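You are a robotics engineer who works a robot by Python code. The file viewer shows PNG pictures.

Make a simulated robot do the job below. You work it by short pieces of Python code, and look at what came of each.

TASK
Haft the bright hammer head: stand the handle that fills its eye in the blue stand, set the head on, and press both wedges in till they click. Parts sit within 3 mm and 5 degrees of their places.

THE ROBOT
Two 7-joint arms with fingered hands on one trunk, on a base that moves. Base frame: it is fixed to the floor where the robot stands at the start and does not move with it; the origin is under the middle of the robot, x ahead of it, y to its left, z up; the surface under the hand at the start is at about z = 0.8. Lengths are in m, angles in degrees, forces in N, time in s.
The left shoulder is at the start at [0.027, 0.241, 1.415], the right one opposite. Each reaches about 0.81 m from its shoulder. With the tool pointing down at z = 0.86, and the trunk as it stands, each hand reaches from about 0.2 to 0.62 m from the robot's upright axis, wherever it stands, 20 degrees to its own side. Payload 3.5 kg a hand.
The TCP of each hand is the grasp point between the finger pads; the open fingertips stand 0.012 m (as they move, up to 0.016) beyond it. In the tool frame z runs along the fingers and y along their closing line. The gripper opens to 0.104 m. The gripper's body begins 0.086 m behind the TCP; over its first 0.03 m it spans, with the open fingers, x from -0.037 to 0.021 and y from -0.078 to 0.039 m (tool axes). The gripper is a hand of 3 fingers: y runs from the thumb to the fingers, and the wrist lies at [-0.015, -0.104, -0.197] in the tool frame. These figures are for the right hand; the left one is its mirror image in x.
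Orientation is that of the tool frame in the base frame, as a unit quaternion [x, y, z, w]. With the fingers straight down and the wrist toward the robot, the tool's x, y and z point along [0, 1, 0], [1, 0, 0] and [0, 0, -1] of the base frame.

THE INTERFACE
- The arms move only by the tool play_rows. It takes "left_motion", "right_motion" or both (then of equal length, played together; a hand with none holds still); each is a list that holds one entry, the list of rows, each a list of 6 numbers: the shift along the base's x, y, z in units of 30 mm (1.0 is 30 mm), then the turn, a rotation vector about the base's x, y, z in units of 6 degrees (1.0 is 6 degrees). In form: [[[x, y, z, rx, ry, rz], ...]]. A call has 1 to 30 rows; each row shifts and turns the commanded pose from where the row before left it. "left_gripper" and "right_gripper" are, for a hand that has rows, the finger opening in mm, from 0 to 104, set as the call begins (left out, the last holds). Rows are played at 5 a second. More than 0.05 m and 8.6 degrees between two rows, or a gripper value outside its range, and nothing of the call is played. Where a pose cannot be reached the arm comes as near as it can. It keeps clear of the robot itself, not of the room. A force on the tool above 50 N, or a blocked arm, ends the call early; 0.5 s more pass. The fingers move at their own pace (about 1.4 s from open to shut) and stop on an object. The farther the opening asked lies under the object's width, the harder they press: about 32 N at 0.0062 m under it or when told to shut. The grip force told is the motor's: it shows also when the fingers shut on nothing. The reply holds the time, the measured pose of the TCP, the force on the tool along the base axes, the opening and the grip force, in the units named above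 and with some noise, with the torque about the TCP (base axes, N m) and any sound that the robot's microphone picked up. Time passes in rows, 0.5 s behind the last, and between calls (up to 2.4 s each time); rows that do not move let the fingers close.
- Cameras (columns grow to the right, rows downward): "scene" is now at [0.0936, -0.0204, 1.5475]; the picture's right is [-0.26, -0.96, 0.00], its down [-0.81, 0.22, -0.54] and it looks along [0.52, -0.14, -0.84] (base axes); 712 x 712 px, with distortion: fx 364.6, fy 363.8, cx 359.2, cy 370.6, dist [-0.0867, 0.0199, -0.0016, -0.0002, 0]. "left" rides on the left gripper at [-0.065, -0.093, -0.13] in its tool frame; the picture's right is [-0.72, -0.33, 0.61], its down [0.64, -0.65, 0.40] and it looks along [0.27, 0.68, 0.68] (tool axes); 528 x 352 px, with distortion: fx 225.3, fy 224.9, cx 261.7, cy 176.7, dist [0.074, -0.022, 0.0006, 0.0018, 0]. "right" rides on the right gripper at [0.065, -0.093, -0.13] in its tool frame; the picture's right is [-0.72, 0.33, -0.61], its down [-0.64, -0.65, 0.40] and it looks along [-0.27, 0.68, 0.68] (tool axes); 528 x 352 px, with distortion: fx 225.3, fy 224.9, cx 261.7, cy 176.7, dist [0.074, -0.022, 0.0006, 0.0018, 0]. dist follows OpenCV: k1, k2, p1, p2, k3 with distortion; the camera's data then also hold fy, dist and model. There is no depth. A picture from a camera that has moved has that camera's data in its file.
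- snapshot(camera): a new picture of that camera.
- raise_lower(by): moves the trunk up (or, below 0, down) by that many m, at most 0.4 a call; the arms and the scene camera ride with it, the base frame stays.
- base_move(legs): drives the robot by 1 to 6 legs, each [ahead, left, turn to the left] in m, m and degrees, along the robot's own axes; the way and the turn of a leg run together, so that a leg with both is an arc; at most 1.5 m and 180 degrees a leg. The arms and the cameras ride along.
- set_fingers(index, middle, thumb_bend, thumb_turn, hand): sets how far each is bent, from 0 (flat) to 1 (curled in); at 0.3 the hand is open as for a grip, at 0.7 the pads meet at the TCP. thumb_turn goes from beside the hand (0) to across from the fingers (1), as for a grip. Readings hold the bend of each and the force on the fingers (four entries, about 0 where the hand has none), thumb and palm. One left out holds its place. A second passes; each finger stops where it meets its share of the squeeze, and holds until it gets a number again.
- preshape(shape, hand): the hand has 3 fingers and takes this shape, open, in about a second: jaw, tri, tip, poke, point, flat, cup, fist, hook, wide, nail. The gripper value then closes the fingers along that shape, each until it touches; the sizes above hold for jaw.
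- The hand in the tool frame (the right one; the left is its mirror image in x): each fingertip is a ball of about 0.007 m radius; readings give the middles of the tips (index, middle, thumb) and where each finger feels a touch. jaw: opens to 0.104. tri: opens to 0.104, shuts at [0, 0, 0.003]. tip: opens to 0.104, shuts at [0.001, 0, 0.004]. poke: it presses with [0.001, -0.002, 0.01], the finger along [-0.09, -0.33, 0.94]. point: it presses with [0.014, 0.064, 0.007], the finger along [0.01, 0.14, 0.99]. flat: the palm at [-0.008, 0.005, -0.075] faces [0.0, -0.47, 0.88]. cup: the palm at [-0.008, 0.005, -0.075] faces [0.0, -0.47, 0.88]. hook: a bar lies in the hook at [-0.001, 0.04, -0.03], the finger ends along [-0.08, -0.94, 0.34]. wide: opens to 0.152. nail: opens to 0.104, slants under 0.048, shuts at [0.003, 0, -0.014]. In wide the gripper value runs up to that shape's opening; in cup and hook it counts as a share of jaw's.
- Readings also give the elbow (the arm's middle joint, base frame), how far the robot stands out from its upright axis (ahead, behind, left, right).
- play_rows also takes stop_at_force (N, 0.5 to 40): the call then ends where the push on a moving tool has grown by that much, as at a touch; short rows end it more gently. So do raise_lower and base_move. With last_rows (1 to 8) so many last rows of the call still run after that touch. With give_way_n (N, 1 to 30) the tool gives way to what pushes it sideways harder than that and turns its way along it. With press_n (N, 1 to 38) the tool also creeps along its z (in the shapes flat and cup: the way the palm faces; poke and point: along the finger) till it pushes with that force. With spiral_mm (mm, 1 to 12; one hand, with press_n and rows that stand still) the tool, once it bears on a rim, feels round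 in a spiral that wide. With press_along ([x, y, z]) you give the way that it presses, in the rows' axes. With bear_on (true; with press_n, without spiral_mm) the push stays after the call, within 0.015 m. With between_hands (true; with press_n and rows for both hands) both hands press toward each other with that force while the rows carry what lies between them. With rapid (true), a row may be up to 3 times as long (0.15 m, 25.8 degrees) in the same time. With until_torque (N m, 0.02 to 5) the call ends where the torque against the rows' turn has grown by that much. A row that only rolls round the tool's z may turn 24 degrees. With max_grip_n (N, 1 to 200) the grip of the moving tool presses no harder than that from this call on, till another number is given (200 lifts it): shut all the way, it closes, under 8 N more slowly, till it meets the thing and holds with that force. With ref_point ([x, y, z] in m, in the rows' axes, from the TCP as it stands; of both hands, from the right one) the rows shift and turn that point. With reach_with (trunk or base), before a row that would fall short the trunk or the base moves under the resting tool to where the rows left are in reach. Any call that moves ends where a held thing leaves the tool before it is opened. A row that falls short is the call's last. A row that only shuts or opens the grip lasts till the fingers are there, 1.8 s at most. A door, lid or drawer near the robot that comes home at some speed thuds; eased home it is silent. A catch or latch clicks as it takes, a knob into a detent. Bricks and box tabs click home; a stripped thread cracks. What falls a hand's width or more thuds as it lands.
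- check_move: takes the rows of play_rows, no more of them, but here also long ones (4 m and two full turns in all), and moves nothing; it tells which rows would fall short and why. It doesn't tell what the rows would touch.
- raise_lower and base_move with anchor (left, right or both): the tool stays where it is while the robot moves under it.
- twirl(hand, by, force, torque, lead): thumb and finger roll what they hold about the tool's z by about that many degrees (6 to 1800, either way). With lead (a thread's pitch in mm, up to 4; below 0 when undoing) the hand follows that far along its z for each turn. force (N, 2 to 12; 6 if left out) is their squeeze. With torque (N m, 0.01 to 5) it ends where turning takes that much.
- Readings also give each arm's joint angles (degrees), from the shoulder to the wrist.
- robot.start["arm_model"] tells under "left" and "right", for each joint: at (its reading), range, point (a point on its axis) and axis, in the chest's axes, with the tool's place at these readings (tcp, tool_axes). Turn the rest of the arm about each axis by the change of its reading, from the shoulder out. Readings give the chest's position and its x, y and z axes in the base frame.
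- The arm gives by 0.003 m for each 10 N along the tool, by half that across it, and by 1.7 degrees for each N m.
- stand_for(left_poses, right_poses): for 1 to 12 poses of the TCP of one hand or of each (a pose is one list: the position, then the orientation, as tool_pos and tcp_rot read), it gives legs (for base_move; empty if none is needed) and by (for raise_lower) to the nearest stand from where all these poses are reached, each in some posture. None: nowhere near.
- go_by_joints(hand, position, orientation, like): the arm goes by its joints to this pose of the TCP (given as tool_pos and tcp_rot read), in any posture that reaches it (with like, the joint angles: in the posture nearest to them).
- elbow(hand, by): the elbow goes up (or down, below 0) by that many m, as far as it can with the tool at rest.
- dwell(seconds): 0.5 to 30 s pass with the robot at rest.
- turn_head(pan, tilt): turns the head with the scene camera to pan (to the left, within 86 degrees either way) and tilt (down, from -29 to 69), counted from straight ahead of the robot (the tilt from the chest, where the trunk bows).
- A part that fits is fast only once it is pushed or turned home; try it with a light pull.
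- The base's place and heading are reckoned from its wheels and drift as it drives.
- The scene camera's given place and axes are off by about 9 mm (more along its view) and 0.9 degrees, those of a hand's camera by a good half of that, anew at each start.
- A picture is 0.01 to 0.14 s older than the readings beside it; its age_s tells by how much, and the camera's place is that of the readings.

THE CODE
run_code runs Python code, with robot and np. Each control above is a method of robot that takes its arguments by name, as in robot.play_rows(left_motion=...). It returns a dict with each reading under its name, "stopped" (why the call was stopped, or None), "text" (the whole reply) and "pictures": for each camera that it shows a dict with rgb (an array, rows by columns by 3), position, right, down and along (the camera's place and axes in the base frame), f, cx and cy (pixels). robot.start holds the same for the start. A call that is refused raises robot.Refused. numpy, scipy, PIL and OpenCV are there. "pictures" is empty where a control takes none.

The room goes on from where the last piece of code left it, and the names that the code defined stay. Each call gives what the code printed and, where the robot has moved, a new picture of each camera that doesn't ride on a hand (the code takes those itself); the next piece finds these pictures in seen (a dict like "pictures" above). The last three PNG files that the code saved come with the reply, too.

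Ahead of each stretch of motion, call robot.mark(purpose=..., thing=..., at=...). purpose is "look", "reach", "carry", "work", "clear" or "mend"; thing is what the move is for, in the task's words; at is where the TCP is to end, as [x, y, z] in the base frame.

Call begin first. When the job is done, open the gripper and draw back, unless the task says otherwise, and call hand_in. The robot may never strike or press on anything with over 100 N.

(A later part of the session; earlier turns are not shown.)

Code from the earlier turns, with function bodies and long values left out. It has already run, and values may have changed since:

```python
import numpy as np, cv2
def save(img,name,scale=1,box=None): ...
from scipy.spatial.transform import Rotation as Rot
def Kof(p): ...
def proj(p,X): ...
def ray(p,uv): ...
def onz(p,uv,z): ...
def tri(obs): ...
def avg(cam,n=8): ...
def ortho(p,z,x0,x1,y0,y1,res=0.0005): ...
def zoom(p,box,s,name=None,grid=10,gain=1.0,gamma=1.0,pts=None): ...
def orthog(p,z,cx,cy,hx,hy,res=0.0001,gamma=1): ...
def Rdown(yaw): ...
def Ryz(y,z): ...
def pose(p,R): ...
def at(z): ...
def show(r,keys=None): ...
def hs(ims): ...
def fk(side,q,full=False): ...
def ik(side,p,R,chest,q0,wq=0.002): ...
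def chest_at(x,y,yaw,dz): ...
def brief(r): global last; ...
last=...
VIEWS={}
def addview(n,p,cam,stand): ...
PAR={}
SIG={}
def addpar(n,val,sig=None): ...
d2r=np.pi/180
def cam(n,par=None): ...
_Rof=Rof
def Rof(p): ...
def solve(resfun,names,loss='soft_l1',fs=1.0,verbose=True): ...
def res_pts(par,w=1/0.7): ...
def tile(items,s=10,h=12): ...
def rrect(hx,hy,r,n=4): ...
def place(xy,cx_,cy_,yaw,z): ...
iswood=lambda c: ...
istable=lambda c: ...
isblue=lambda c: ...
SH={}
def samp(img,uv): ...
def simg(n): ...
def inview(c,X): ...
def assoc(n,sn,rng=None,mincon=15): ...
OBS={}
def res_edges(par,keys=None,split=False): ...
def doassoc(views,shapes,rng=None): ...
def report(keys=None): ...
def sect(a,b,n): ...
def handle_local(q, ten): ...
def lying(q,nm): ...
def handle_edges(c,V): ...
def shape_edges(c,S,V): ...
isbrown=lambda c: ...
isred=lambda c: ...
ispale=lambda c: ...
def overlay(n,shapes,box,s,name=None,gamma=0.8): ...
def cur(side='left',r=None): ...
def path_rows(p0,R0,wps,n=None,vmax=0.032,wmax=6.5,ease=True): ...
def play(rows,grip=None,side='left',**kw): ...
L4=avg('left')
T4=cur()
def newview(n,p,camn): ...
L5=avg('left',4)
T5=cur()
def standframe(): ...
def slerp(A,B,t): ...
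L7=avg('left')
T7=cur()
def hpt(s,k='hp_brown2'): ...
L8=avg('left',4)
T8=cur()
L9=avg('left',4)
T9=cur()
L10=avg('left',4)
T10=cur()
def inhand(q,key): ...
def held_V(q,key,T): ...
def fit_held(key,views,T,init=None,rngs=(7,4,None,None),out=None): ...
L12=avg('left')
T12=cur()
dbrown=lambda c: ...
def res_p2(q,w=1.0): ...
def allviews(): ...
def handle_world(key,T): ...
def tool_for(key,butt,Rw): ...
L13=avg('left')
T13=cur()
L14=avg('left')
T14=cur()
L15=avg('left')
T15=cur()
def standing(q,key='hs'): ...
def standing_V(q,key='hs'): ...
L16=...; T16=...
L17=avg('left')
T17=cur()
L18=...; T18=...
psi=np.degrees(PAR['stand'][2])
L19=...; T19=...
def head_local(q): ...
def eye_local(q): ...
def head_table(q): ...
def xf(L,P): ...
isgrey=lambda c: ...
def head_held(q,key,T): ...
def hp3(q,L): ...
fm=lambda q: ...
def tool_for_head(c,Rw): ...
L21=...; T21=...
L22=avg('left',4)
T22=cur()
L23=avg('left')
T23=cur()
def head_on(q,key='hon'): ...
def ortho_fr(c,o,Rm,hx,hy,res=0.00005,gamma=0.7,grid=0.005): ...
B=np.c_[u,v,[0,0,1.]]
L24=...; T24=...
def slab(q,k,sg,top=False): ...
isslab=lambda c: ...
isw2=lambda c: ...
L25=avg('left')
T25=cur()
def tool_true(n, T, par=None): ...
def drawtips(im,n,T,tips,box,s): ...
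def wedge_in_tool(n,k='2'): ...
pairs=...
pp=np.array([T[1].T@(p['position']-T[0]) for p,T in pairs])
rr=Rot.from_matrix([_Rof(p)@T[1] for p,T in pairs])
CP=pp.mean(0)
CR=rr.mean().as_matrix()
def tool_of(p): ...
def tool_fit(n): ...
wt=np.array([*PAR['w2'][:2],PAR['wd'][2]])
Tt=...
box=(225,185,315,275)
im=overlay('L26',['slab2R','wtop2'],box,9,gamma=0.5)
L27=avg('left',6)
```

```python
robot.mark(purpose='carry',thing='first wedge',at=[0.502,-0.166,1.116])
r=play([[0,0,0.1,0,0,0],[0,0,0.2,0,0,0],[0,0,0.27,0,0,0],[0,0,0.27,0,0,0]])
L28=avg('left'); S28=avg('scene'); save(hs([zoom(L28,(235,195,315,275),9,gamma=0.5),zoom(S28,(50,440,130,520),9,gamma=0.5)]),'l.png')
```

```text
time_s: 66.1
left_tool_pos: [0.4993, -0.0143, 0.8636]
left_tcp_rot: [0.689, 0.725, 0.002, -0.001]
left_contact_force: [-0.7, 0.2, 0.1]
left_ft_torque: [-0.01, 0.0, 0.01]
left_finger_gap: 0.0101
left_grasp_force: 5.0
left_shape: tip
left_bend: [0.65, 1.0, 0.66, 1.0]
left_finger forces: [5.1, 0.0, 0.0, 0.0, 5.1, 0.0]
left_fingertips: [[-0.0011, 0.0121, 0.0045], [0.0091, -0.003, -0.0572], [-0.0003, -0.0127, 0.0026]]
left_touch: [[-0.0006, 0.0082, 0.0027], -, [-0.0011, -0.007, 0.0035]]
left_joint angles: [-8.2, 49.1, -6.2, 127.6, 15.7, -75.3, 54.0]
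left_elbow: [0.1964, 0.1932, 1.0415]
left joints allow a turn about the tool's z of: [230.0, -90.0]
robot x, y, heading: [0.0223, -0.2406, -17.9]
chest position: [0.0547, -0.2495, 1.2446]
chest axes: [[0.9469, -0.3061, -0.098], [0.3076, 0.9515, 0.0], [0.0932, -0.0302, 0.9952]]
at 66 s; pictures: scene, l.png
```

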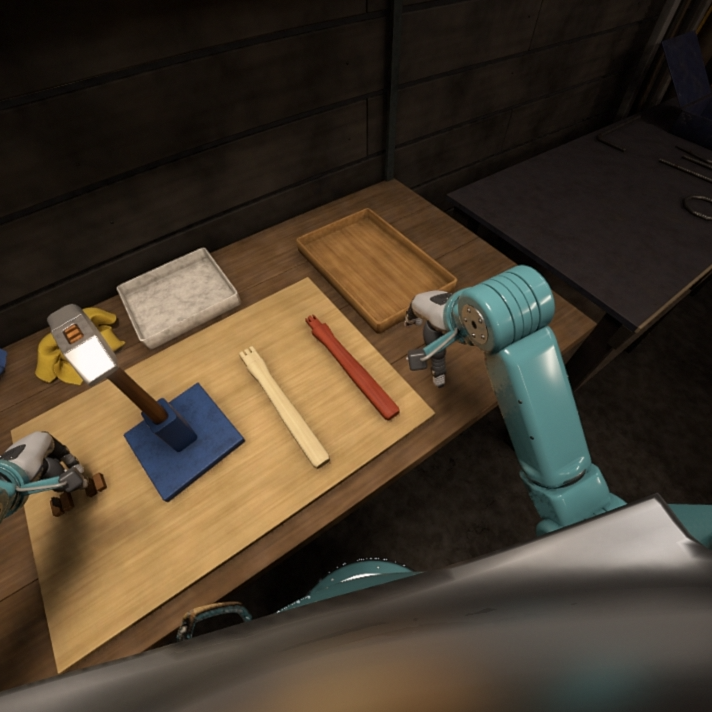

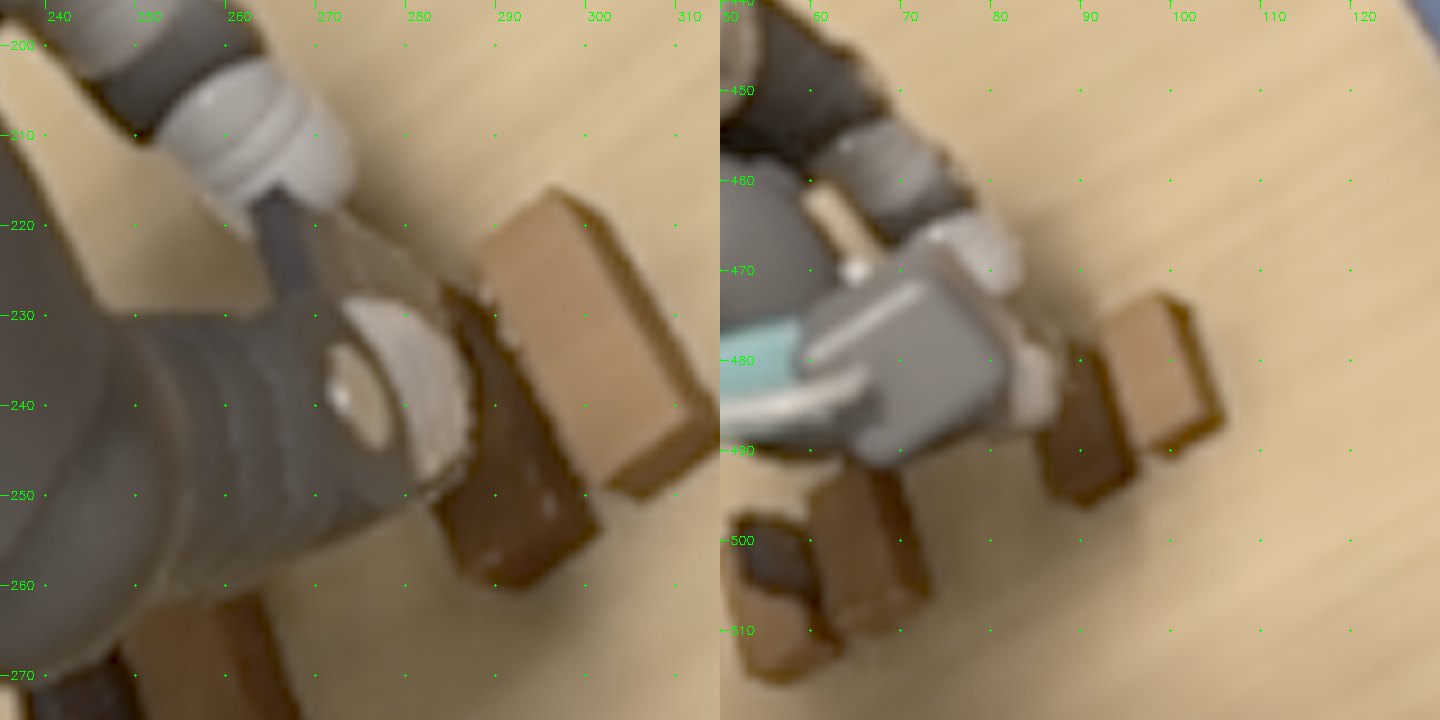

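```python
p0,R0_=tool_of(L28); H,u,v=standframe(); Rp=Rdown(psi-90)
ZT=1.1014; slotF=H+0.0056*u-0.0002*v+[0,0,ZT]; slotN=H-0.0054*u-0.0002*v+[0,0,ZT]
hov=slotF+[0,0,0.0215+0.009]
wps=[([0.50,-0.016,0.94],Rdown(-4)),([0.502,-0.035,1.06],Rdown(-35)),([0.502,-0.095,1.138],Rdown(-66)),(hov,Rp)]
rows=path_rows(p0,R0_,wps,vmax=0.026,wmax=6)
c=robot.check_move(left_motion=[rows+[[0,0,-0.7,0,0,0]]]); print(len(rows),c['text'])
if c['text'].startswith('every row'):
    r=play(rows)
    L29=avg('left');S29=avg('scene'); print(tool_of(L29)[0],hov)
    save(hs([zoom(L29,(245,195,325,275),9,gamma=0.6),zoom(S29,(20,275,100,355),9,gamma=0.6)]),'l.png')
```

```text
19 every row is in reach
left fingertips at the last pose, as now bent (base frame): [[0.504, -0.177, 1.109], [0.511, -0.161, 1.17], [0.5, -0.153, 1.11]]
time_s: 70.3
left_tool_pos: [0.5007, -0.1645, 1.1337]
left_tcp_rot: [0.995, 0.101, 0.0, -0.002]
left_contact_force: [0.3, -0.2, 0.0]
left_ft_torque: [0.02, -0.01, -0.02]
left_finger_gap: 0.0073
left_grasp_force: 4.8
left_shape: tip
left_bend: [0.65, 1.0, 0.68, 1.0]
left_finger forces: [4.8, 0.0, 0.0, 0.0, 4.9, 0.1]
left_fingertips: [[-0.0011, 0.0121, 0.0045], [0.009, -0.002, -0.0577], [-0.0018, -0.0127, 0.0044]]
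left_touch: [[-0.0013, 0.0078, 0.0039], -, [-0.0009, -0.0073, 0.0035]]
left_joint angles: [62.7, 50.4, -27.4, 114.7, 89.7, -94.0, -7.8]
left_elbow: [0.3949, 0.1283, 1.1555]
left joints allow a turn about the tool's z of: [160.0, -190.0]
robot x, y, heading: [0.0223, -0.2406, -17.9]
chest position: [0.0548, -0.2495, 1.2444]
chest axes: [[0.9469, -0.3061, -0.0981], [0.3076, 0.9515, 0.0], [0.0934, -0.0302, 0.9952]]
[ 0.5013 -0.1637  1.1348] [ 0.5022 -0.1662  1.1319]
at 70 s; pictures: scene, l.png
```

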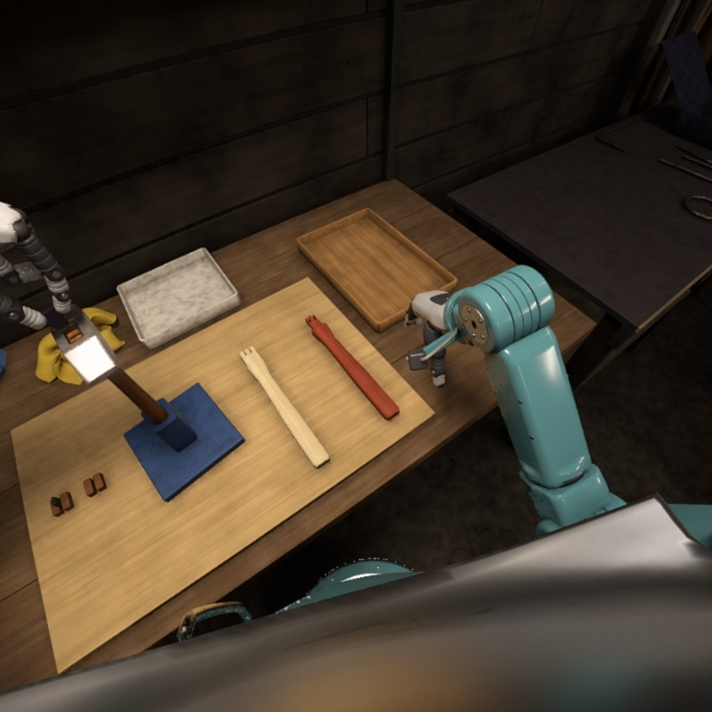

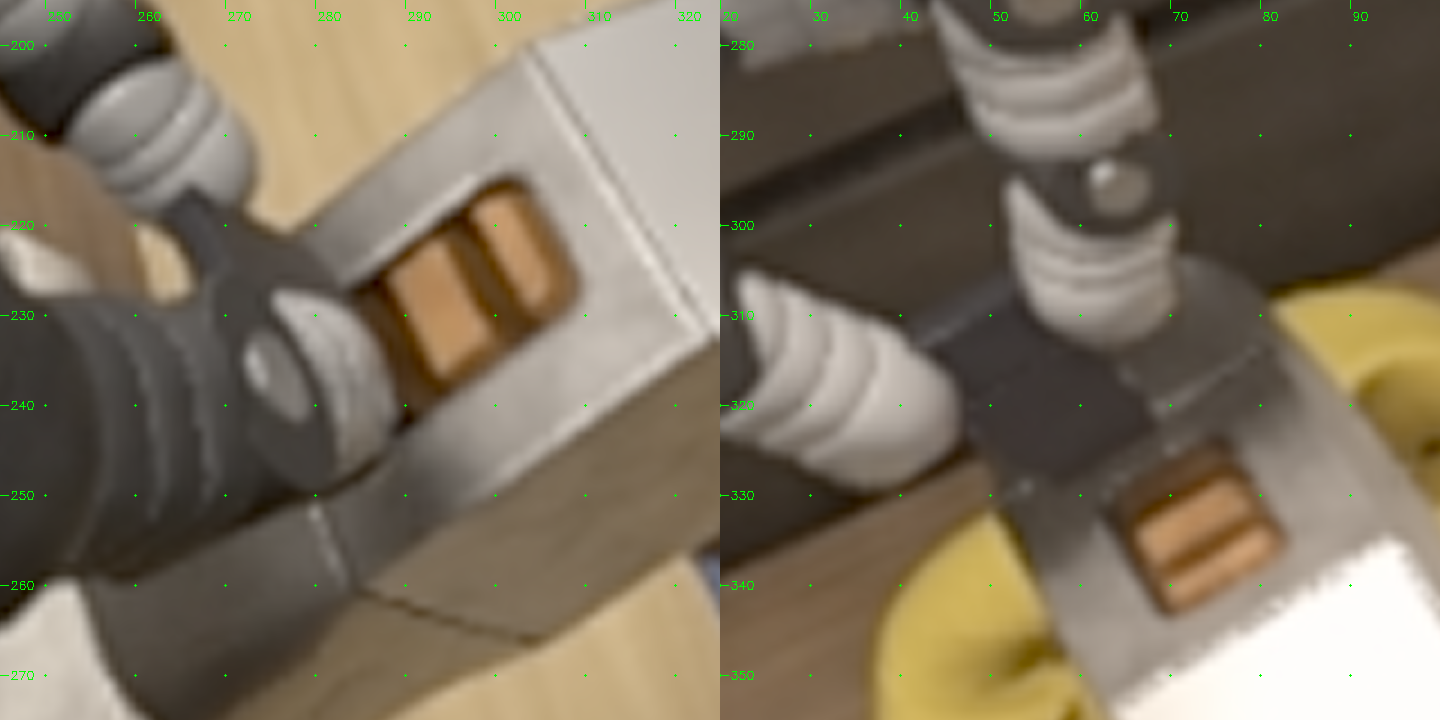

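```python
newview('L29',L29,'left'); newview('S29',S29,'scene'); newview('L28',L28,'left')
save(hs([zoom(L28,(255,208,295,248),17,grid=5,gain=1.6,gamma=0.8),zoom(L29,(255,208,295,248),17,grid=5,gain=1.6,gamma=0.8)]),'l.png')
S29b=avg('scene',24)
zoom(S29b,(36,300,86,346),22,'a.png',grid=5,gain=3.5,gamma=0.9);
```

```text
at 70 s; pictures: l.png, a.png
```

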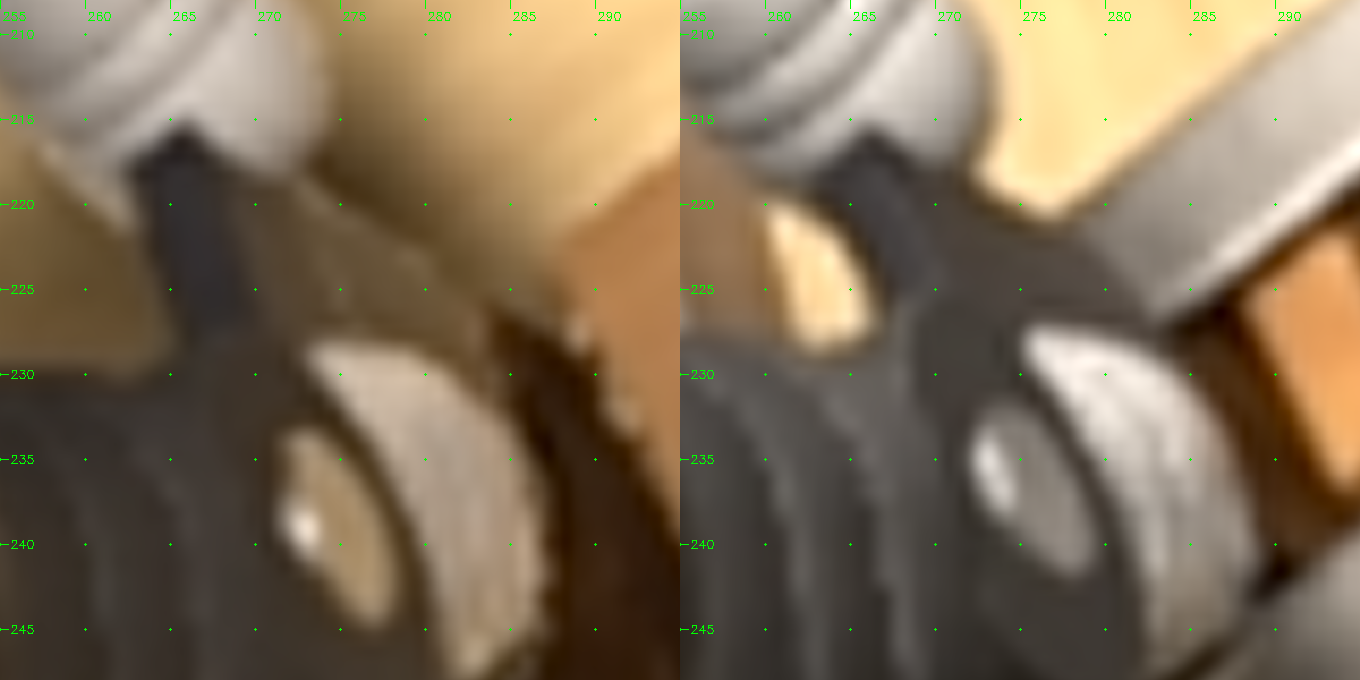

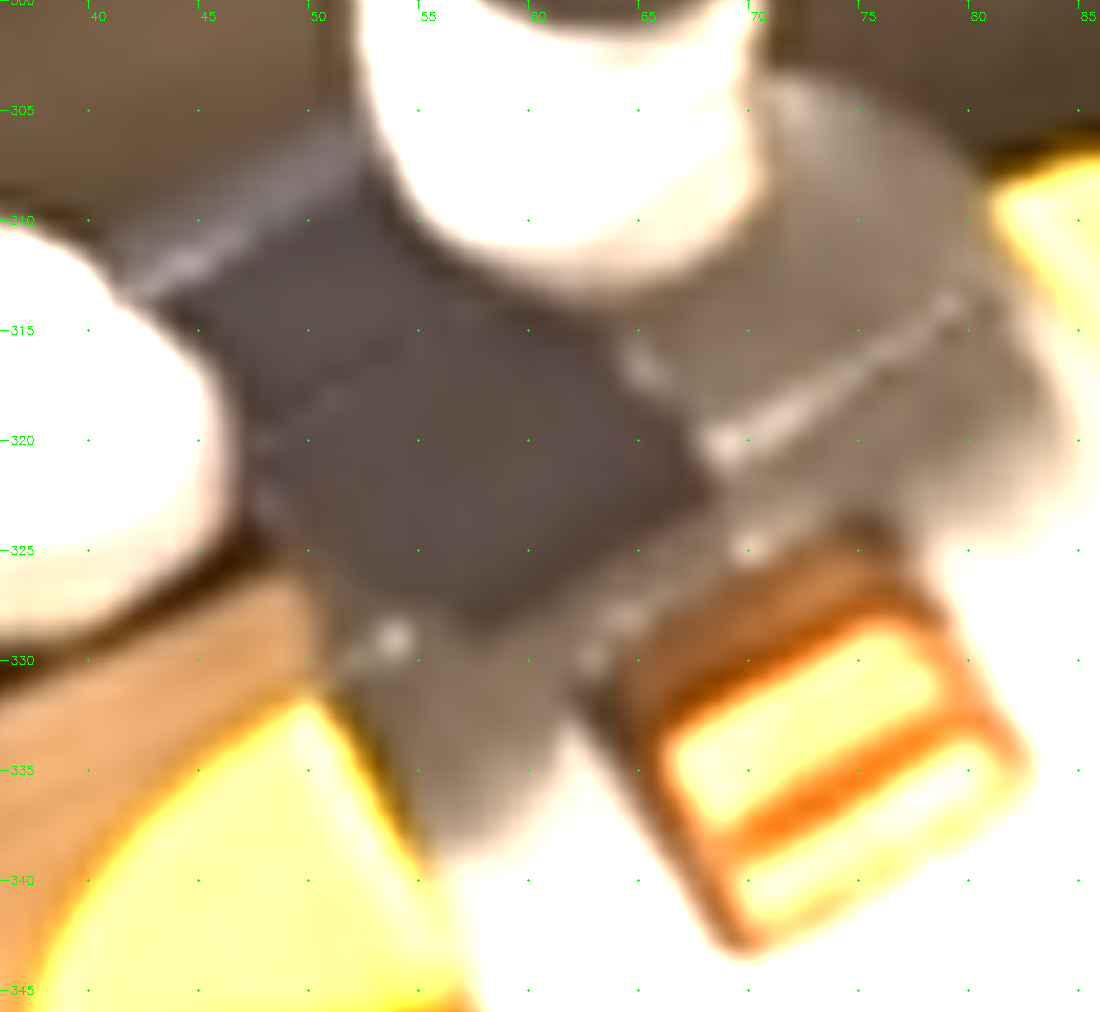

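```python
SH['hon']['out']=lambda c:(c[0]>c[2]*1.5)
for it in range(3):
    doassoc(['L29','S29'],['plate','board','red']); doassoc(['L29','L23'],['hone'])
    ks=[k for k in OBS if k[0] in('L29','S29','L23','S23') and k[1]!='hon']
    sd=solve(lambda q:res_edges(q,ks),['hon','v_L29','v_S29','v_L23'])
report(ks); print(PAR['hon'][:3]*1000,np.degrees(PAR['hon'][3:]),PAR['v_L29'],PAR['v_S29'])
T29=tool_fit('L29'); print('tool',T29[0],(T29[0]-H)@B*1000,np.degrees(Rot.from_matrix(T29[1]@Rp.T).as_rotvec()))
T28=tool_fit('L28')
def on_plane(c,uv,o,nrm):
    d=ray(c,uv); t=((o-c['position'])@nrm)/(d@nrm); return c['position']+d*t[:,None]
def intool(n,T,uv,z): return (on_plane(cam(n),uv,T[0]+T[1][:,2]*z,T[1][:,2])-T[0])@T[1]*1000
print('L28 top +x edge',intool('L28',T28,[(262.8,218.5),(265.3,228.5)],-0.0014),'-x edge',intool('L28',T28,[(266.8,216.5),(269.7,226)],-0.0014))
print('L29 top +x edge',intool('L29',T29,[(262.7,219),(266.7,226.5)],-0.0014),'-x edge',intool('L29',T29,[(267,216.5),(271,223.5)],-0.0014))
for z in (-0.0014,0): print('S29 top -x edge',intool('S29',T29,[(42,313.3),(52.3,307.3)],z))
for z in (0.019,0.021,0.023): print(z,'S29 bottom',intool('S29',T29,[(58,329.3),(68.8,322.7)],z).ravel(),'L29',intool('L29',T29,[(282.5,226)],z),'L28',intool('L28',T28,[(283.5,226.5)],z))
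save(hs([ortho_fr(cam(n),H+[0,0,ZT],B,0.024,0.021,0.00006) for n in ('L29','S29')]),'a.png')
```

```text
('L23', 'plate') 73 mean -0.34 mad 0.19 | ('L23', 'board') 51 mean -0.07 mad 0.25 | ('L23', 'red') 71 mean -0.14 mad 0.39 | ('S23', 'plate') 69 mean 0.15 mad 0.30 | ('S23', 'board') 142 mean -0.05 mad 0.10 | ('S23', 'red') 87 mean 0.13 mad 0.11 | ('S23', 'slab1L') 13 mean 0.18 mad 0.08 | ('S23', 'slab1R') 13 mean 0.00 mad 0.09 | ('S23', 'slab2L') 10 mean 0.10 mad 0.09 | ('S23', 'slab2R') 11 mean -0.02 mad 0.10 | ('L29', 'plate') 72 mean -0.46 mad 0.17 | ('L29', 'board') 50 mean -0.04 mad 0.28 | ('L29', 'red') 71 mean -0.22 mad 0.27 | ('S29', 'plate') 69 mean 0.10 mad 0.32 | ('S29', 'board') 142 mean -0.03 mad 0.12 | ('S29', 'red') 87 mean 0.14 mad 0.10 | ('L29', 'hone') 41 mean 0.01 mad 0.13 | ('L23', 'hone') 53 mean -0.05 mad 0.18 | 
[  -1.2856    1.6056 1085.8549] [-0.1631 -0.6719  0.3076] [-0.0001  0.0005  0.0004  0.0002  0.0003 -0.0012] [ 0.     -0.      0.     -0.     -0.     -0.0001]
tool [ 0.5019 -0.1635  1.1344] [   5.8185    2.4728 1134.4445] [ 0.3492 -0.0747  0.5972]
L28 top +x edge [[ 1.3332  7.5115 -1.4   ]
 [ 2.7104 -1.3236 -1.4   ]] -x edge [[-2.6111  6.5643 -1.4   ]
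 [-1.5994 -2.0345 -1.4   ]]
L29 top +x edge [[ 1.589   7.194  -1.4   ]
 [ 0.9256 -0.6943 -1.4   ]] -x edge [[-2.771   6.4426 -1.4   ]
 [-3.4635 -0.9997 -1.4   ]]
S29 top -x edge [[-3.1743 -3.7057 -1.4   ]
 [-2.8539  6.7859 -1.4   ]]
S29 top -x edge [[-0.9934 -4.0717  0.    ]
 [-0.6711  6.4803 -0.    ]]
0.019 S29 bottom [-8.0705 -3.4957 19.     -7.6543  8.164  19.    ] L29 [[-2.8241  3.6611 19.    ]] L28 [[-3.4408  2.699  19.    ]]
0.021 S29 bottom [-5.2328 -3.9765 21.     -4.8134  7.7715 21.    ] L29 [[-2.0095  4.8915 21.    ]] L28 [[-2.6341  3.9173 21.    ]]
0.023 S29 bottom [-2.3951 -4.4573 23.     -1.9726  7.379  23.    ] L29 [[-1.195   6.1219 23.    ]] L28 [[-1.8274  5.1355 23.    ]]
at 70 s; pictures: a.png
```

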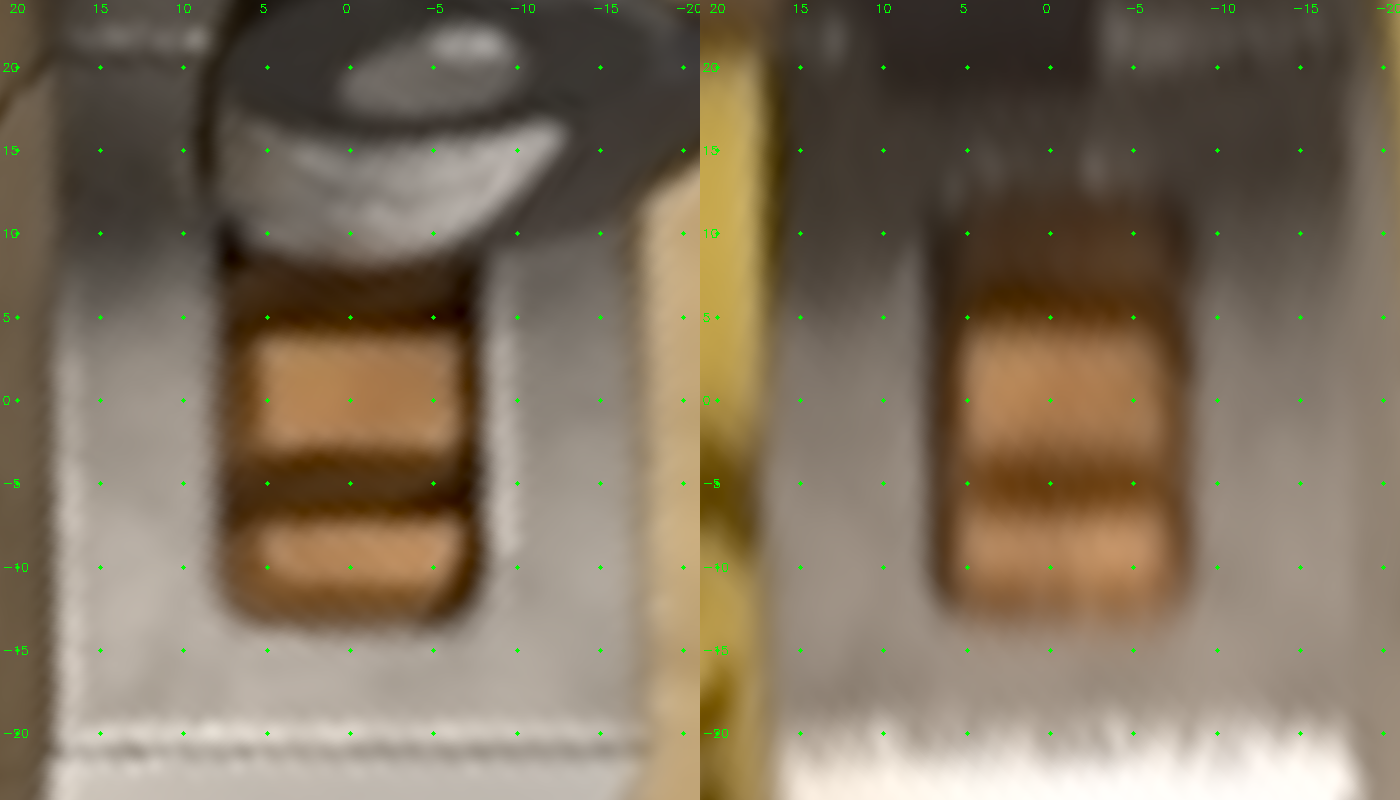

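```python
PAR['hon'][:]=[0.0001,-0.0002,1.0825,0,0,0]
for k in [k for k in OBS if k[1]=='hone']: del OBS[k]
d=0.0006*u-0.0021*v+[0,0,-0.0072]
rows=[list(np.r_[d/0.03*f,0,0,-3.2/6*f]) for f in (0.4,0.4,0.2)]
r=play(rows)
def look(nl,ns,wb=np.array([-0.0005,0.0006,0.0237])):
    L=avg('left'); S=avg('scene',16); newview(nl,L,'left'); newview(ns,S,'scene'); SIG['v_'+nl]=np.array([.0007]*3+[.08*d2r]*3)
    for it in range(2):
        doassoc([nl,ns],['plate','board','red']); ks=[k for k in OBS if k[0] in(nl,ns)]
        solve(lambda q:res_edges(q,ks),['v_'+nl,'v_'+ns])
    T=tool_fit(nl); print('tool uvz',(T[0]-H)@B*1000,np.degrees(Rot.from_matrix(T[1]@Rp.T).as_rotvec()),'wedge bottom',(T[0]+T[1]@wb-H)@B*1000)
    return L,S,T
L30,S30,T30=look('L30','S30')
def wedge_lines(T,c0=(-0.0006,0.0005),yaw=3,ztop=-0.0014,Lw=0.025):
    pts=np.array([(0.0022,0.0073,0),(-0.0022,0.0073,0),(-0.0022,-0.0073,0),(0.0022,-0.0073,0),(0,0.006,Lw),(0,-0.006,Lw)])
    pts=pts@Rot.from_euler('z',-yaw,degrees=True).as_matrix().T+[*c0,ztop]
    return T[0]+pts@T[1].T
def draw(im,n,X,edges,box,s,col=(0,255,255)):
    uv=(proj(cam(n),X)-box[:2])*s
    for i,j in edges: cv2.line(im,tuple((uv[i]*16).astype(int)),tuple((uv[j]*16).astype(int)),col,1,cv2.LINE_AA,4)
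WE=[(0,1),(1,2),(2,3),(3,0),(4,5)]
bl=(255,208,305,258); bs=(42,303,92,353)
a=zoom(L30,bl,14,grid=5,gain=1.5,gamma=0.8); b=zoom(S30,bs,14,grid=5,gain=2.6,gamma=0.85)
draw(a,'L30',wedge_lines(T30),WE,bl,14); draw(b,'S30',wedge_lines(T30),WE,bs,14); save(hs([a,b]),'l.png')
save(hs([ortho_fr(cam(n),H+[0,0,ZT],B,0.024,0.021,0.00006,gamma=0.45) for n in ('L30','S30')]),'a.png')
```

```text
time_s: 71.1
left_tool_pos: [0.5015, -0.1675, 1.1262]
left_tcp_rot: [0.997, 0.072, 0.0, 0.0]
left_contact_force: [0.7, 0.2, -0.8]
left_ft_torque: [0.0, 0.02, 0.0]
left_finger_gap: 0.0076
left_grasp_force: 5.8
left_shape: tip
left_bend: [0.65, 1.0, 0.67, 1.0]
left_finger forces: [5.0, 0.0, 0.1, 0.0, 5.0, 0.0]
left_fingertips: [[-0.0011, 0.0121, 0.0045], [0.009, -0.002, -0.0577], [-0.0016, -0.013, 0.0038]]
left_touch: [[-0.0013, 0.0079, 0.0042], -, [-0.0013, -0.006, 0.0047]]
left_joint angles: [61.7, 49.9, -27.5, 113.3, 90.7, -93.6, -11.9]
left_elbow: [0.3913, 0.1248, 1.1518]
left joints allow a turn about the tool's z of: [160.0, -190.0]
robot x, y, heading: [0.0223, -0.2405, -17.9]
chest position: [0.0549, -0.2495, 1.2444]
chest axes: [[0.9469, -0.3061, -0.0982], [0.3076, 0.9515, 0.0], [0.0934, -0.0302, 0.9952]]
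tool uvz [   6.5388    0.2275 1127.3464] [ 0.1122  0.1147 -2.7338] wedge bottom [   5.9741   -0.2925 1103.6459]
at 71 s; pictures: scene, l.png, a.png
```

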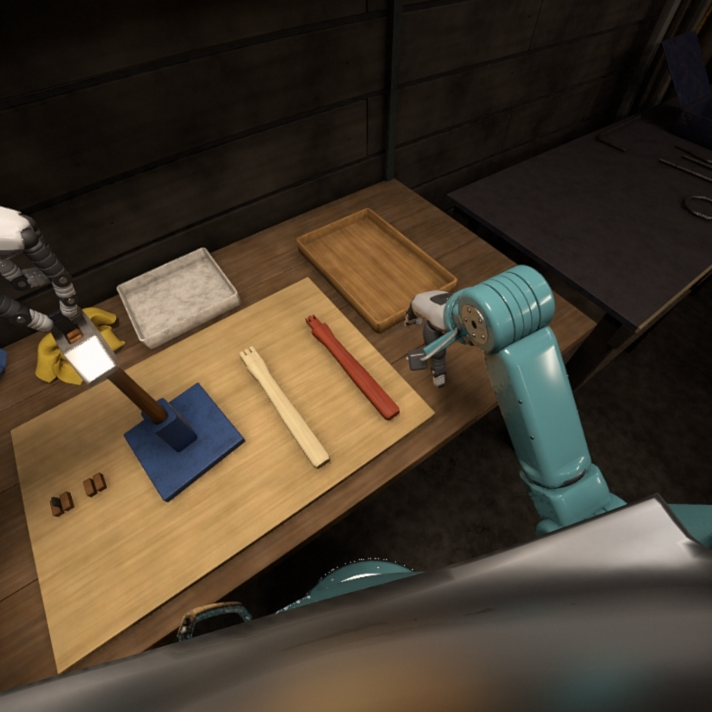

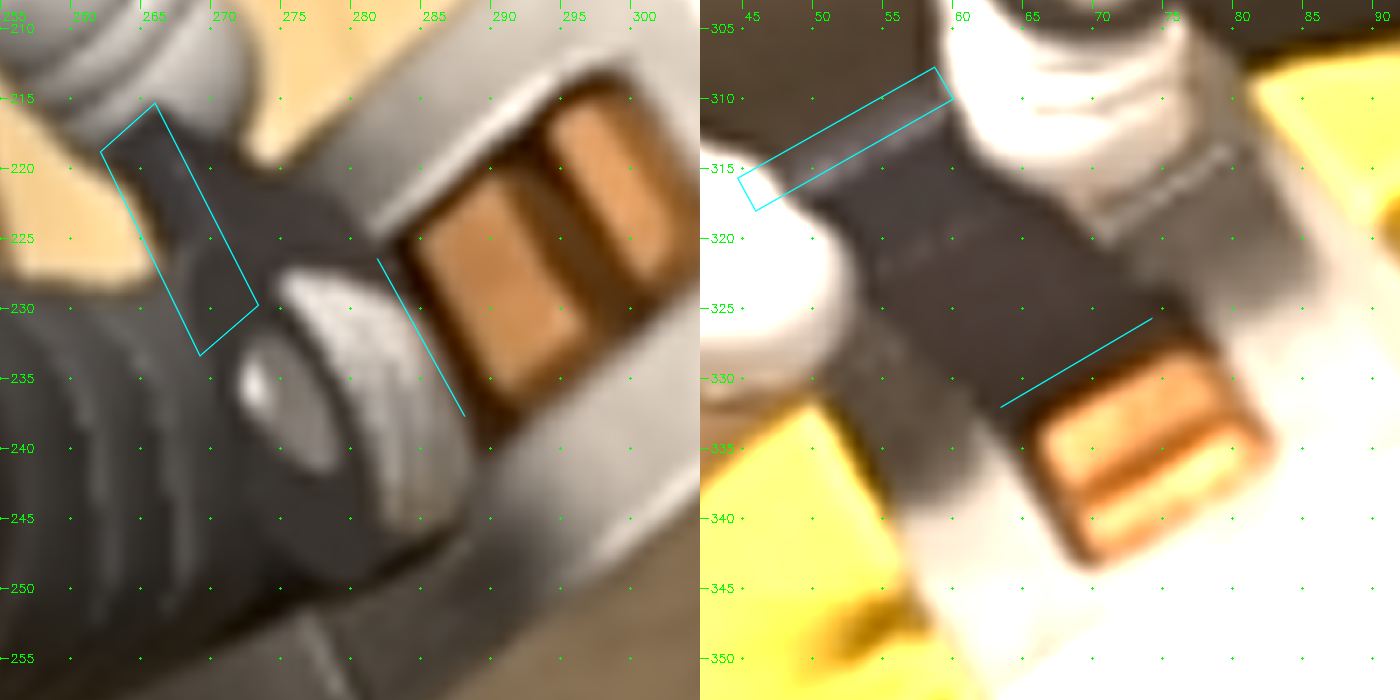

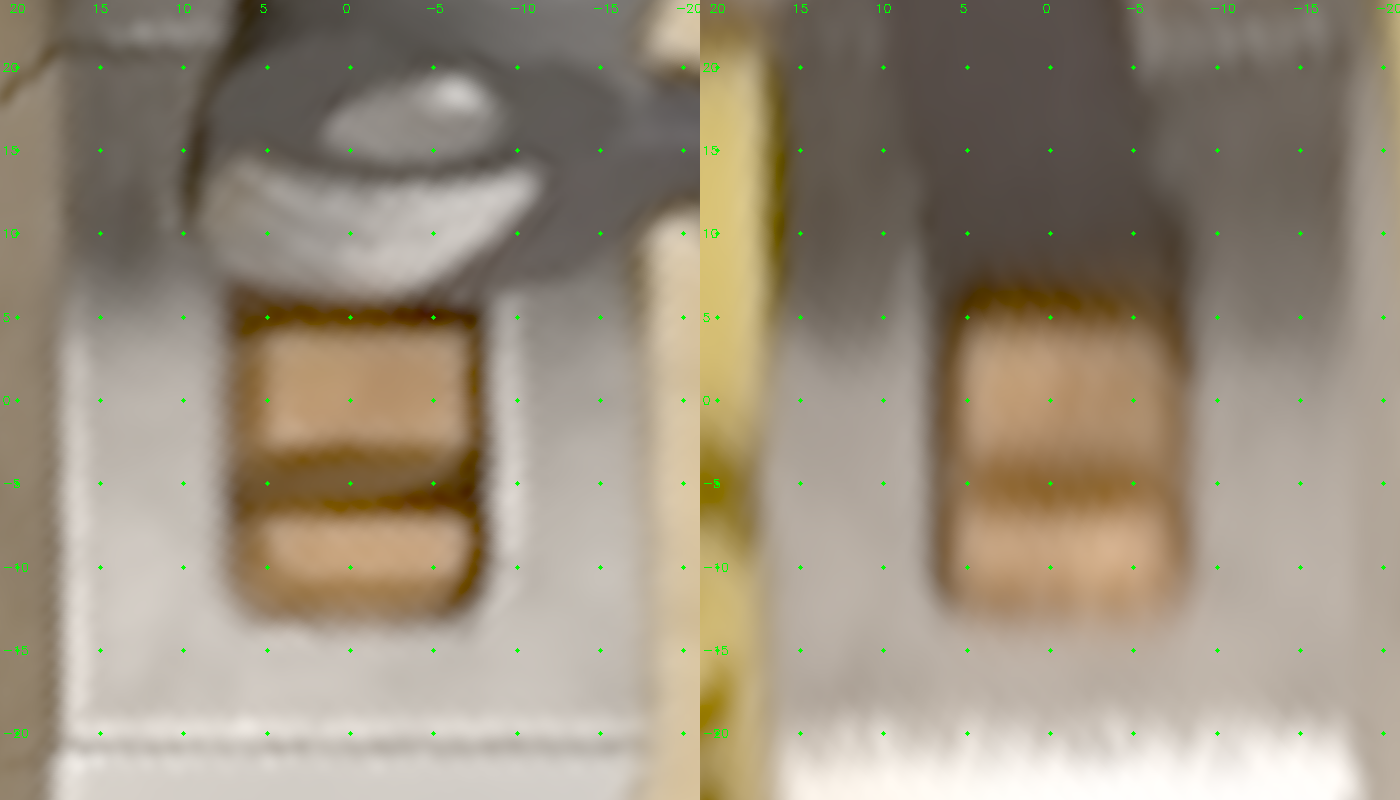

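```python
r=play([[0,0,-0.0018/0.03,0,0,0]]*7,stop_at_force=3)
L31,S31,T31=look('L31','S31')
bl=(255,203,305,253); bs=(46,306,96,356)
a=zoom(L31,bl,14,grid=5,gain=1.5,gamma=0.8); b=zoom(S31,bs,14,grid=5,gain=2.6,gamma=0.85)
draw(a,'L31',wedge_lines(T31),WE,bl,14); draw(b,'S31',wedge_lines(T31),WE,bs,14); save(hs([a,b]),'l.png')
```

```text
time_s: 72.9
left_tool_pos: [0.5026, -0.1665, 1.1138]
left_tcp_rot: [0.997, 0.072, 0.0, 0.0]
left_contact_force: [0.6, 0.0, -0.1]
left_ft_torque: [0.02, -0.01, 0.02]
left_finger_gap: 0.0076
left_grasp_force: 5.2
left_shape: tip
left_bend: [0.65, 1.0, 0.67, 1.0]
left_finger forces: [4.9, 0.0, 0.0, 0.0, 5.0, 0.0]
left_fingertips: [[-0.0011, 0.0121, 0.0045], [0.009, -0.002, -0.0577], [-0.0016, -0.013, 0.0038]]
left_touch: [[-0.0006, 0.0083, 0.0048], -, [-0.0007, -0.0072, 0.0033]]
left_joint angles: [59.5, 50.4, -27.6, 114.0, 89.6, -92.1, -12.7]
left_elbow: [0.3865, 0.1294, 1.1415]
left joints allow a turn about the tool's z of: [160.0, -190.0]
robot x, y, heading: [0.0223, -0.2406, -17.9]
chest position: [0.0548, -0.2494, 1.2444]
chest axes: [[0.9469, -0.3061, -0.098], [0.3076, 0.9515, -0.0001], [0.0933, -0.0301, 0.9952]]
tool uvz [   6.8104    0.1578 1113.5922] [ 0.1269  0.059  -2.6561] wedge bottom [   6.2703   -0.3618 1089.8911]
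at 73 s; pictures: scene, l.png
```

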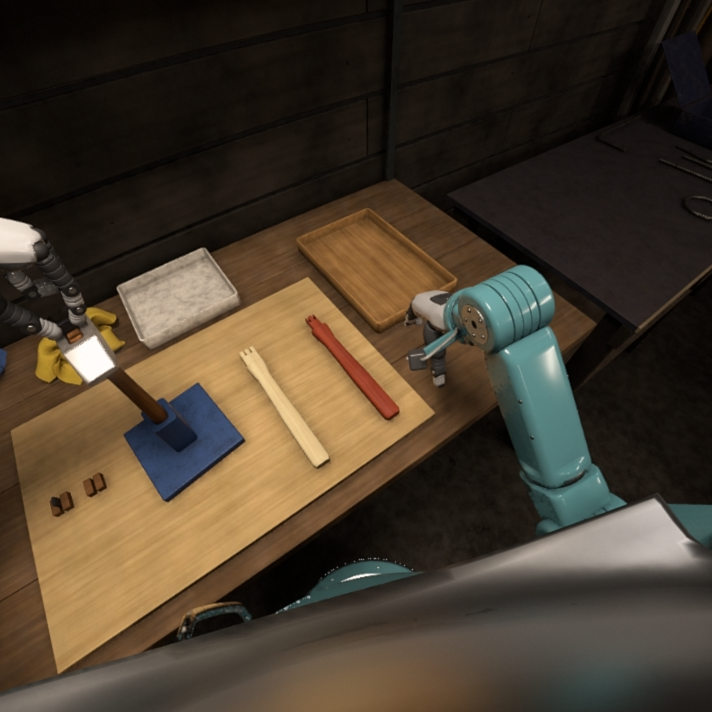

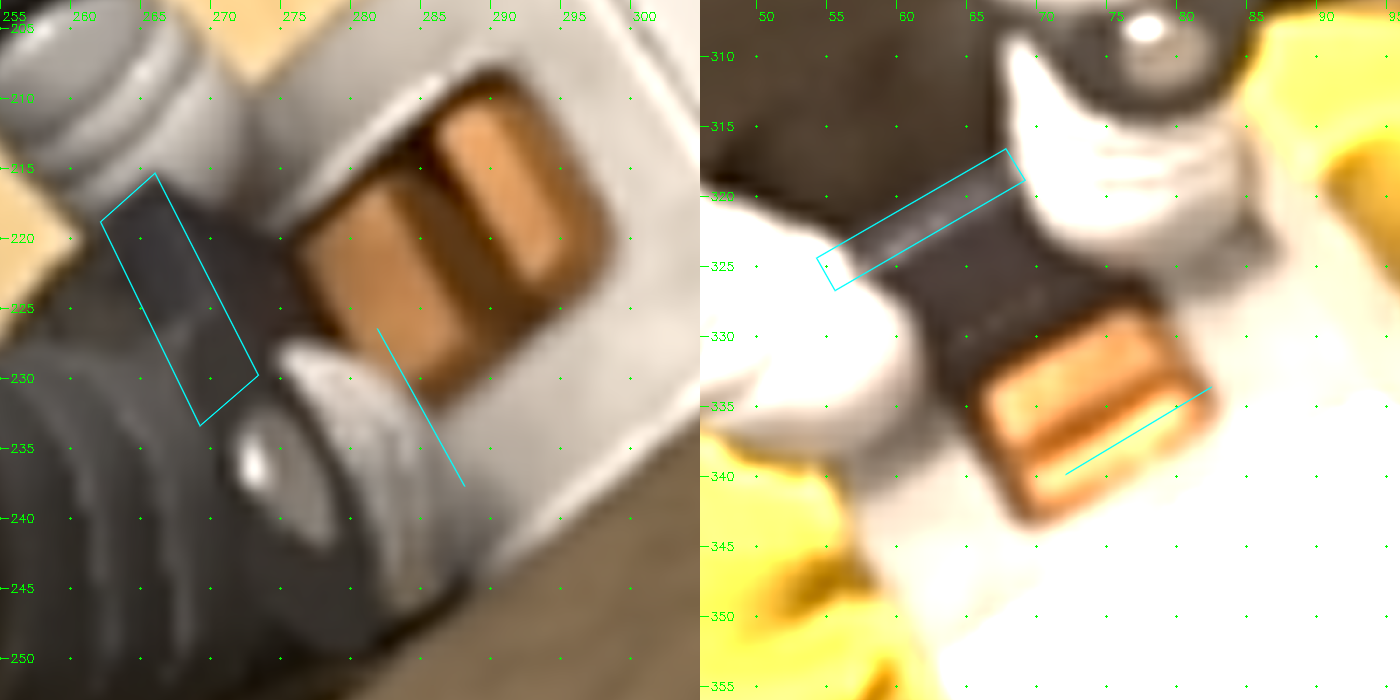

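```python
p0,R0_=T31
robot.mark(purpose='clear',thing='first wedge',at=list(map(float,p0+[0,0,0.026])))
r=play([[0]*6]+[[0,0,f,0,0,0] for f in (0.1,0.35,0.42)],grip=25)
L32=avg('left'); S32=avg('scene'); newview('L32',L32,'left'); newview('S32',S32,'scene')
save(hs([zoom(L32,(250,195,330,275),8,gamma=0.6),zoom(S32,(30,285,110,365),8,gamma=0.6)]),'a.png')
```

```text
time_s: 74.9
left_tool_pos: [0.503, -0.167, 1.1401]
left_tcp_rot: [0.997, 0.072, 0.0, 0.0]
left_contact_force: [-1.0, -0.2, 0.0]
left_ft_torque: [0.01, 0.0, 0.0]
left_finger_gap: 0.0235
left_grasp_force: 0.0
left_shape: tip
left_bend: [0.59, 0.93, 0.61, 1.0]
left_finger forces: [0.0, 0.0, 0.1, 0.0, 0.1, 0.0]
left_fingertips: [[0.0003, 0.0206, 0.0036], [0.0097, -0.004, -0.0477], [0.0003, -0.0208, 0.0047]]
left_joint angles: [64.1, 49.1, -27.7, 112.3, 91.4, -95.2, -11.1]
left_elbow: [0.3956, 0.1228, 1.1587]
left joints allow a turn about the tool's z of: [160.0, -200.0]
robot x, y, heading: [0.0223, -0.2406, -17.9]
chest position: [0.0549, -0.2496, 1.2444]
chest axes: [[0.9469, -0.3061, -0.0982], [0.3076, 0.9515, 0.0], [0.0934, -0.0302, 0.9952]]
at 75 s; pictures: scene, a.png
```

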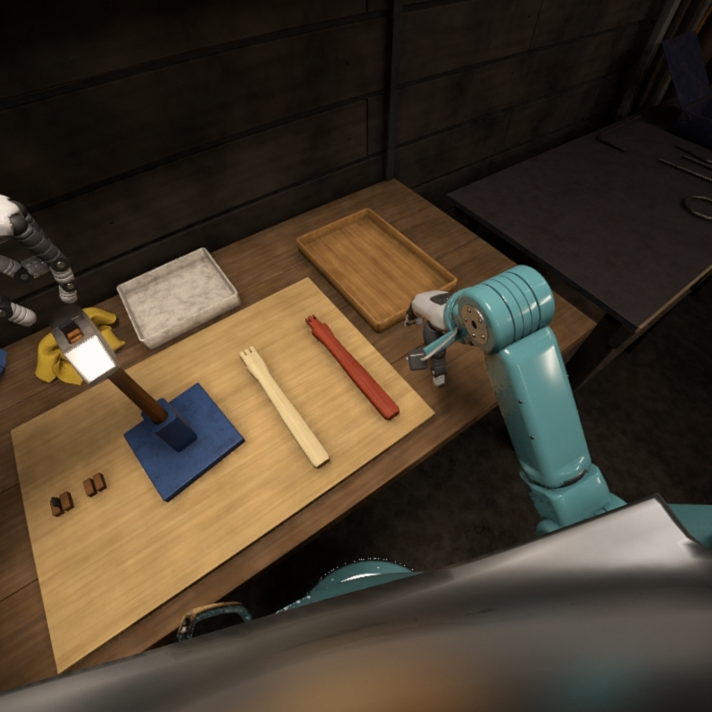

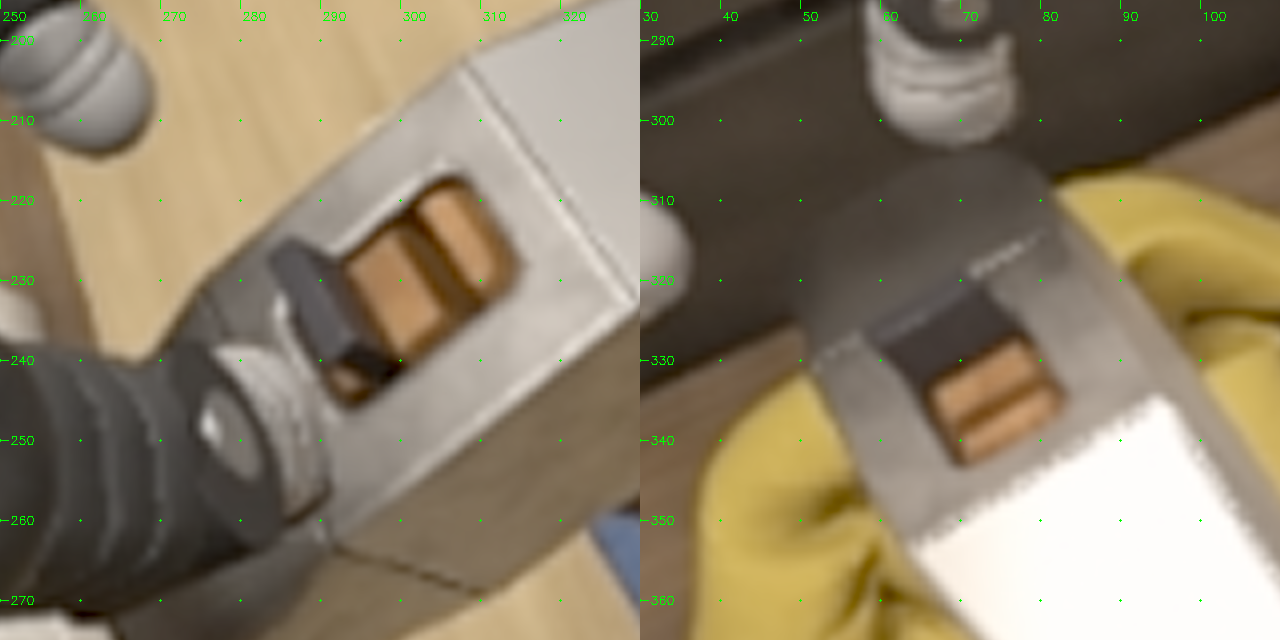

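```python
for it in range(2):
    doassoc(['L32','S32'],['plate','board','red']); ks=[k for k in OBS if k[0] in('L32','S32')]
    solve(lambda q:res_edges(q,ks),['v_L32','v_S32'])
T32=tool_fit('L32')
save(np.vstack([hs([ortho_fr(cam(n),H+[0,0,z],B,0.014,0.014,0.00006,gamma=0.45) for n in ('L32','S32')]) for z in (1.1105,1.113)]),'a.png')
PAR['w1'][:]=[0.4960,0.0422,np.radians(3.2)]
W1=PAR['w1']; p0,R0_=T32
robot.mark(purpose='reach',thing='second wedge',at=[float(W1[0]),float(W1[1]),0.8385])
wps=[([0.502,-0.09,1.137],Rdown(-68)),([0.50,-0.005,1.05],Rdown(-35)),([0.498,0.034,0.93],Rdown(-4)),([W1[0],W1[1],0.862],Rdown(3.1))]
rows=path_rows(p0,R0_,wps,vmax=0.028,wmax=6.5)
c=robot.check_move(left_motion=[rows+[[0,0,-0.85,0,0,0]]]); print(len(rows),c['text'])
if c['text'].startswith('every row'):
    r=play(rows)
    L33=avg('left'); newview('L33',L33,'left'); SIG['v_L33']=np.array([.0007]*3+[.08*d2r]*3)
    for it in range(3):
        doassoc(['L33'],['slab1R','slab1L','slab2R','slab2L','board'],rng=[3,None,None][it]); ks=[q for q in OBS if q[0]=='L33']
        solve(lambda q:res_edges(q,ks),['v_L33'])
    report(ks); T33=tool_fit('L33'); print(T33[0],tool_of(L33)[0])
    overlay('L33',['slab1R','slab1L','slab2R','slab2L','wtop1'],(260,160,380,275),9,'l.png',gamma=0.5)
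```

```text
18 every row is in reach
left fingertips at the last pose, as now bent (base frame): [[0.515, 0.042, 0.833], [0.491, 0.05, 0.884], [0.474, 0.04, 0.833]]
time_s: 79.0
left_tool_pos: [0.4957, 0.0418, 0.8624]
left_tcp_rot: [0.688, 0.726, 0.001, 0.0]
left_contact_force: [-0.4, 0.2, 0.8]
left_ft_torque: [0.0, -0.02, 0.03]
left_finger_gap: 0.0235
left_grasp_force: 0.1
left_shape: tip
left_bend: [0.59, 0.93, 0.61, 1.0]
left_finger forces: [0.1, 0.0, 0.1, 0.0, 0.0, 0.0]
left_fingertips: [[0.0003, 0.0206, 0.0036], [0.0097, -0.004, -0.0477], [0.0003, -0.0208, 0.0047]]
left_joint angles: [-17.9, 39.9, 12.8, 125.4, 21.1, -70.8, 36.2]
left_elbow: [0.1445, 0.1806, 1.0272]
left joints allow a turn about the tool's z of: [220.0, -230.0]
robot x, y, heading: [0.0223, -0.2406, -17.9]
chest position: [0.0532, -0.2501, 1.2475]
chest axes: [[0.9471, -0.3062, -0.0964], [0.3076, 0.9515, 0.0], [0.0917, -0.0296, 0.9953]]
('L33', 'slab1R') 27 mean 0.03 mad 0.14 | ('L33', 'slab1L') 7 mean -0.14 mad 0.16 | ('L33', 'slab2R') 44 mean -0.10 mad 0.57 | ('L33', 'slab2L') 42 mean -0.05 mad 0.27 | ('L33', 'board') 25 mean 0.00 mad 0.05 | 
[0.4971 0.0428 0.8627] [0.4959 0.0422 0.8629]
at 79 s; pictures: scene, a.png, l.png
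```

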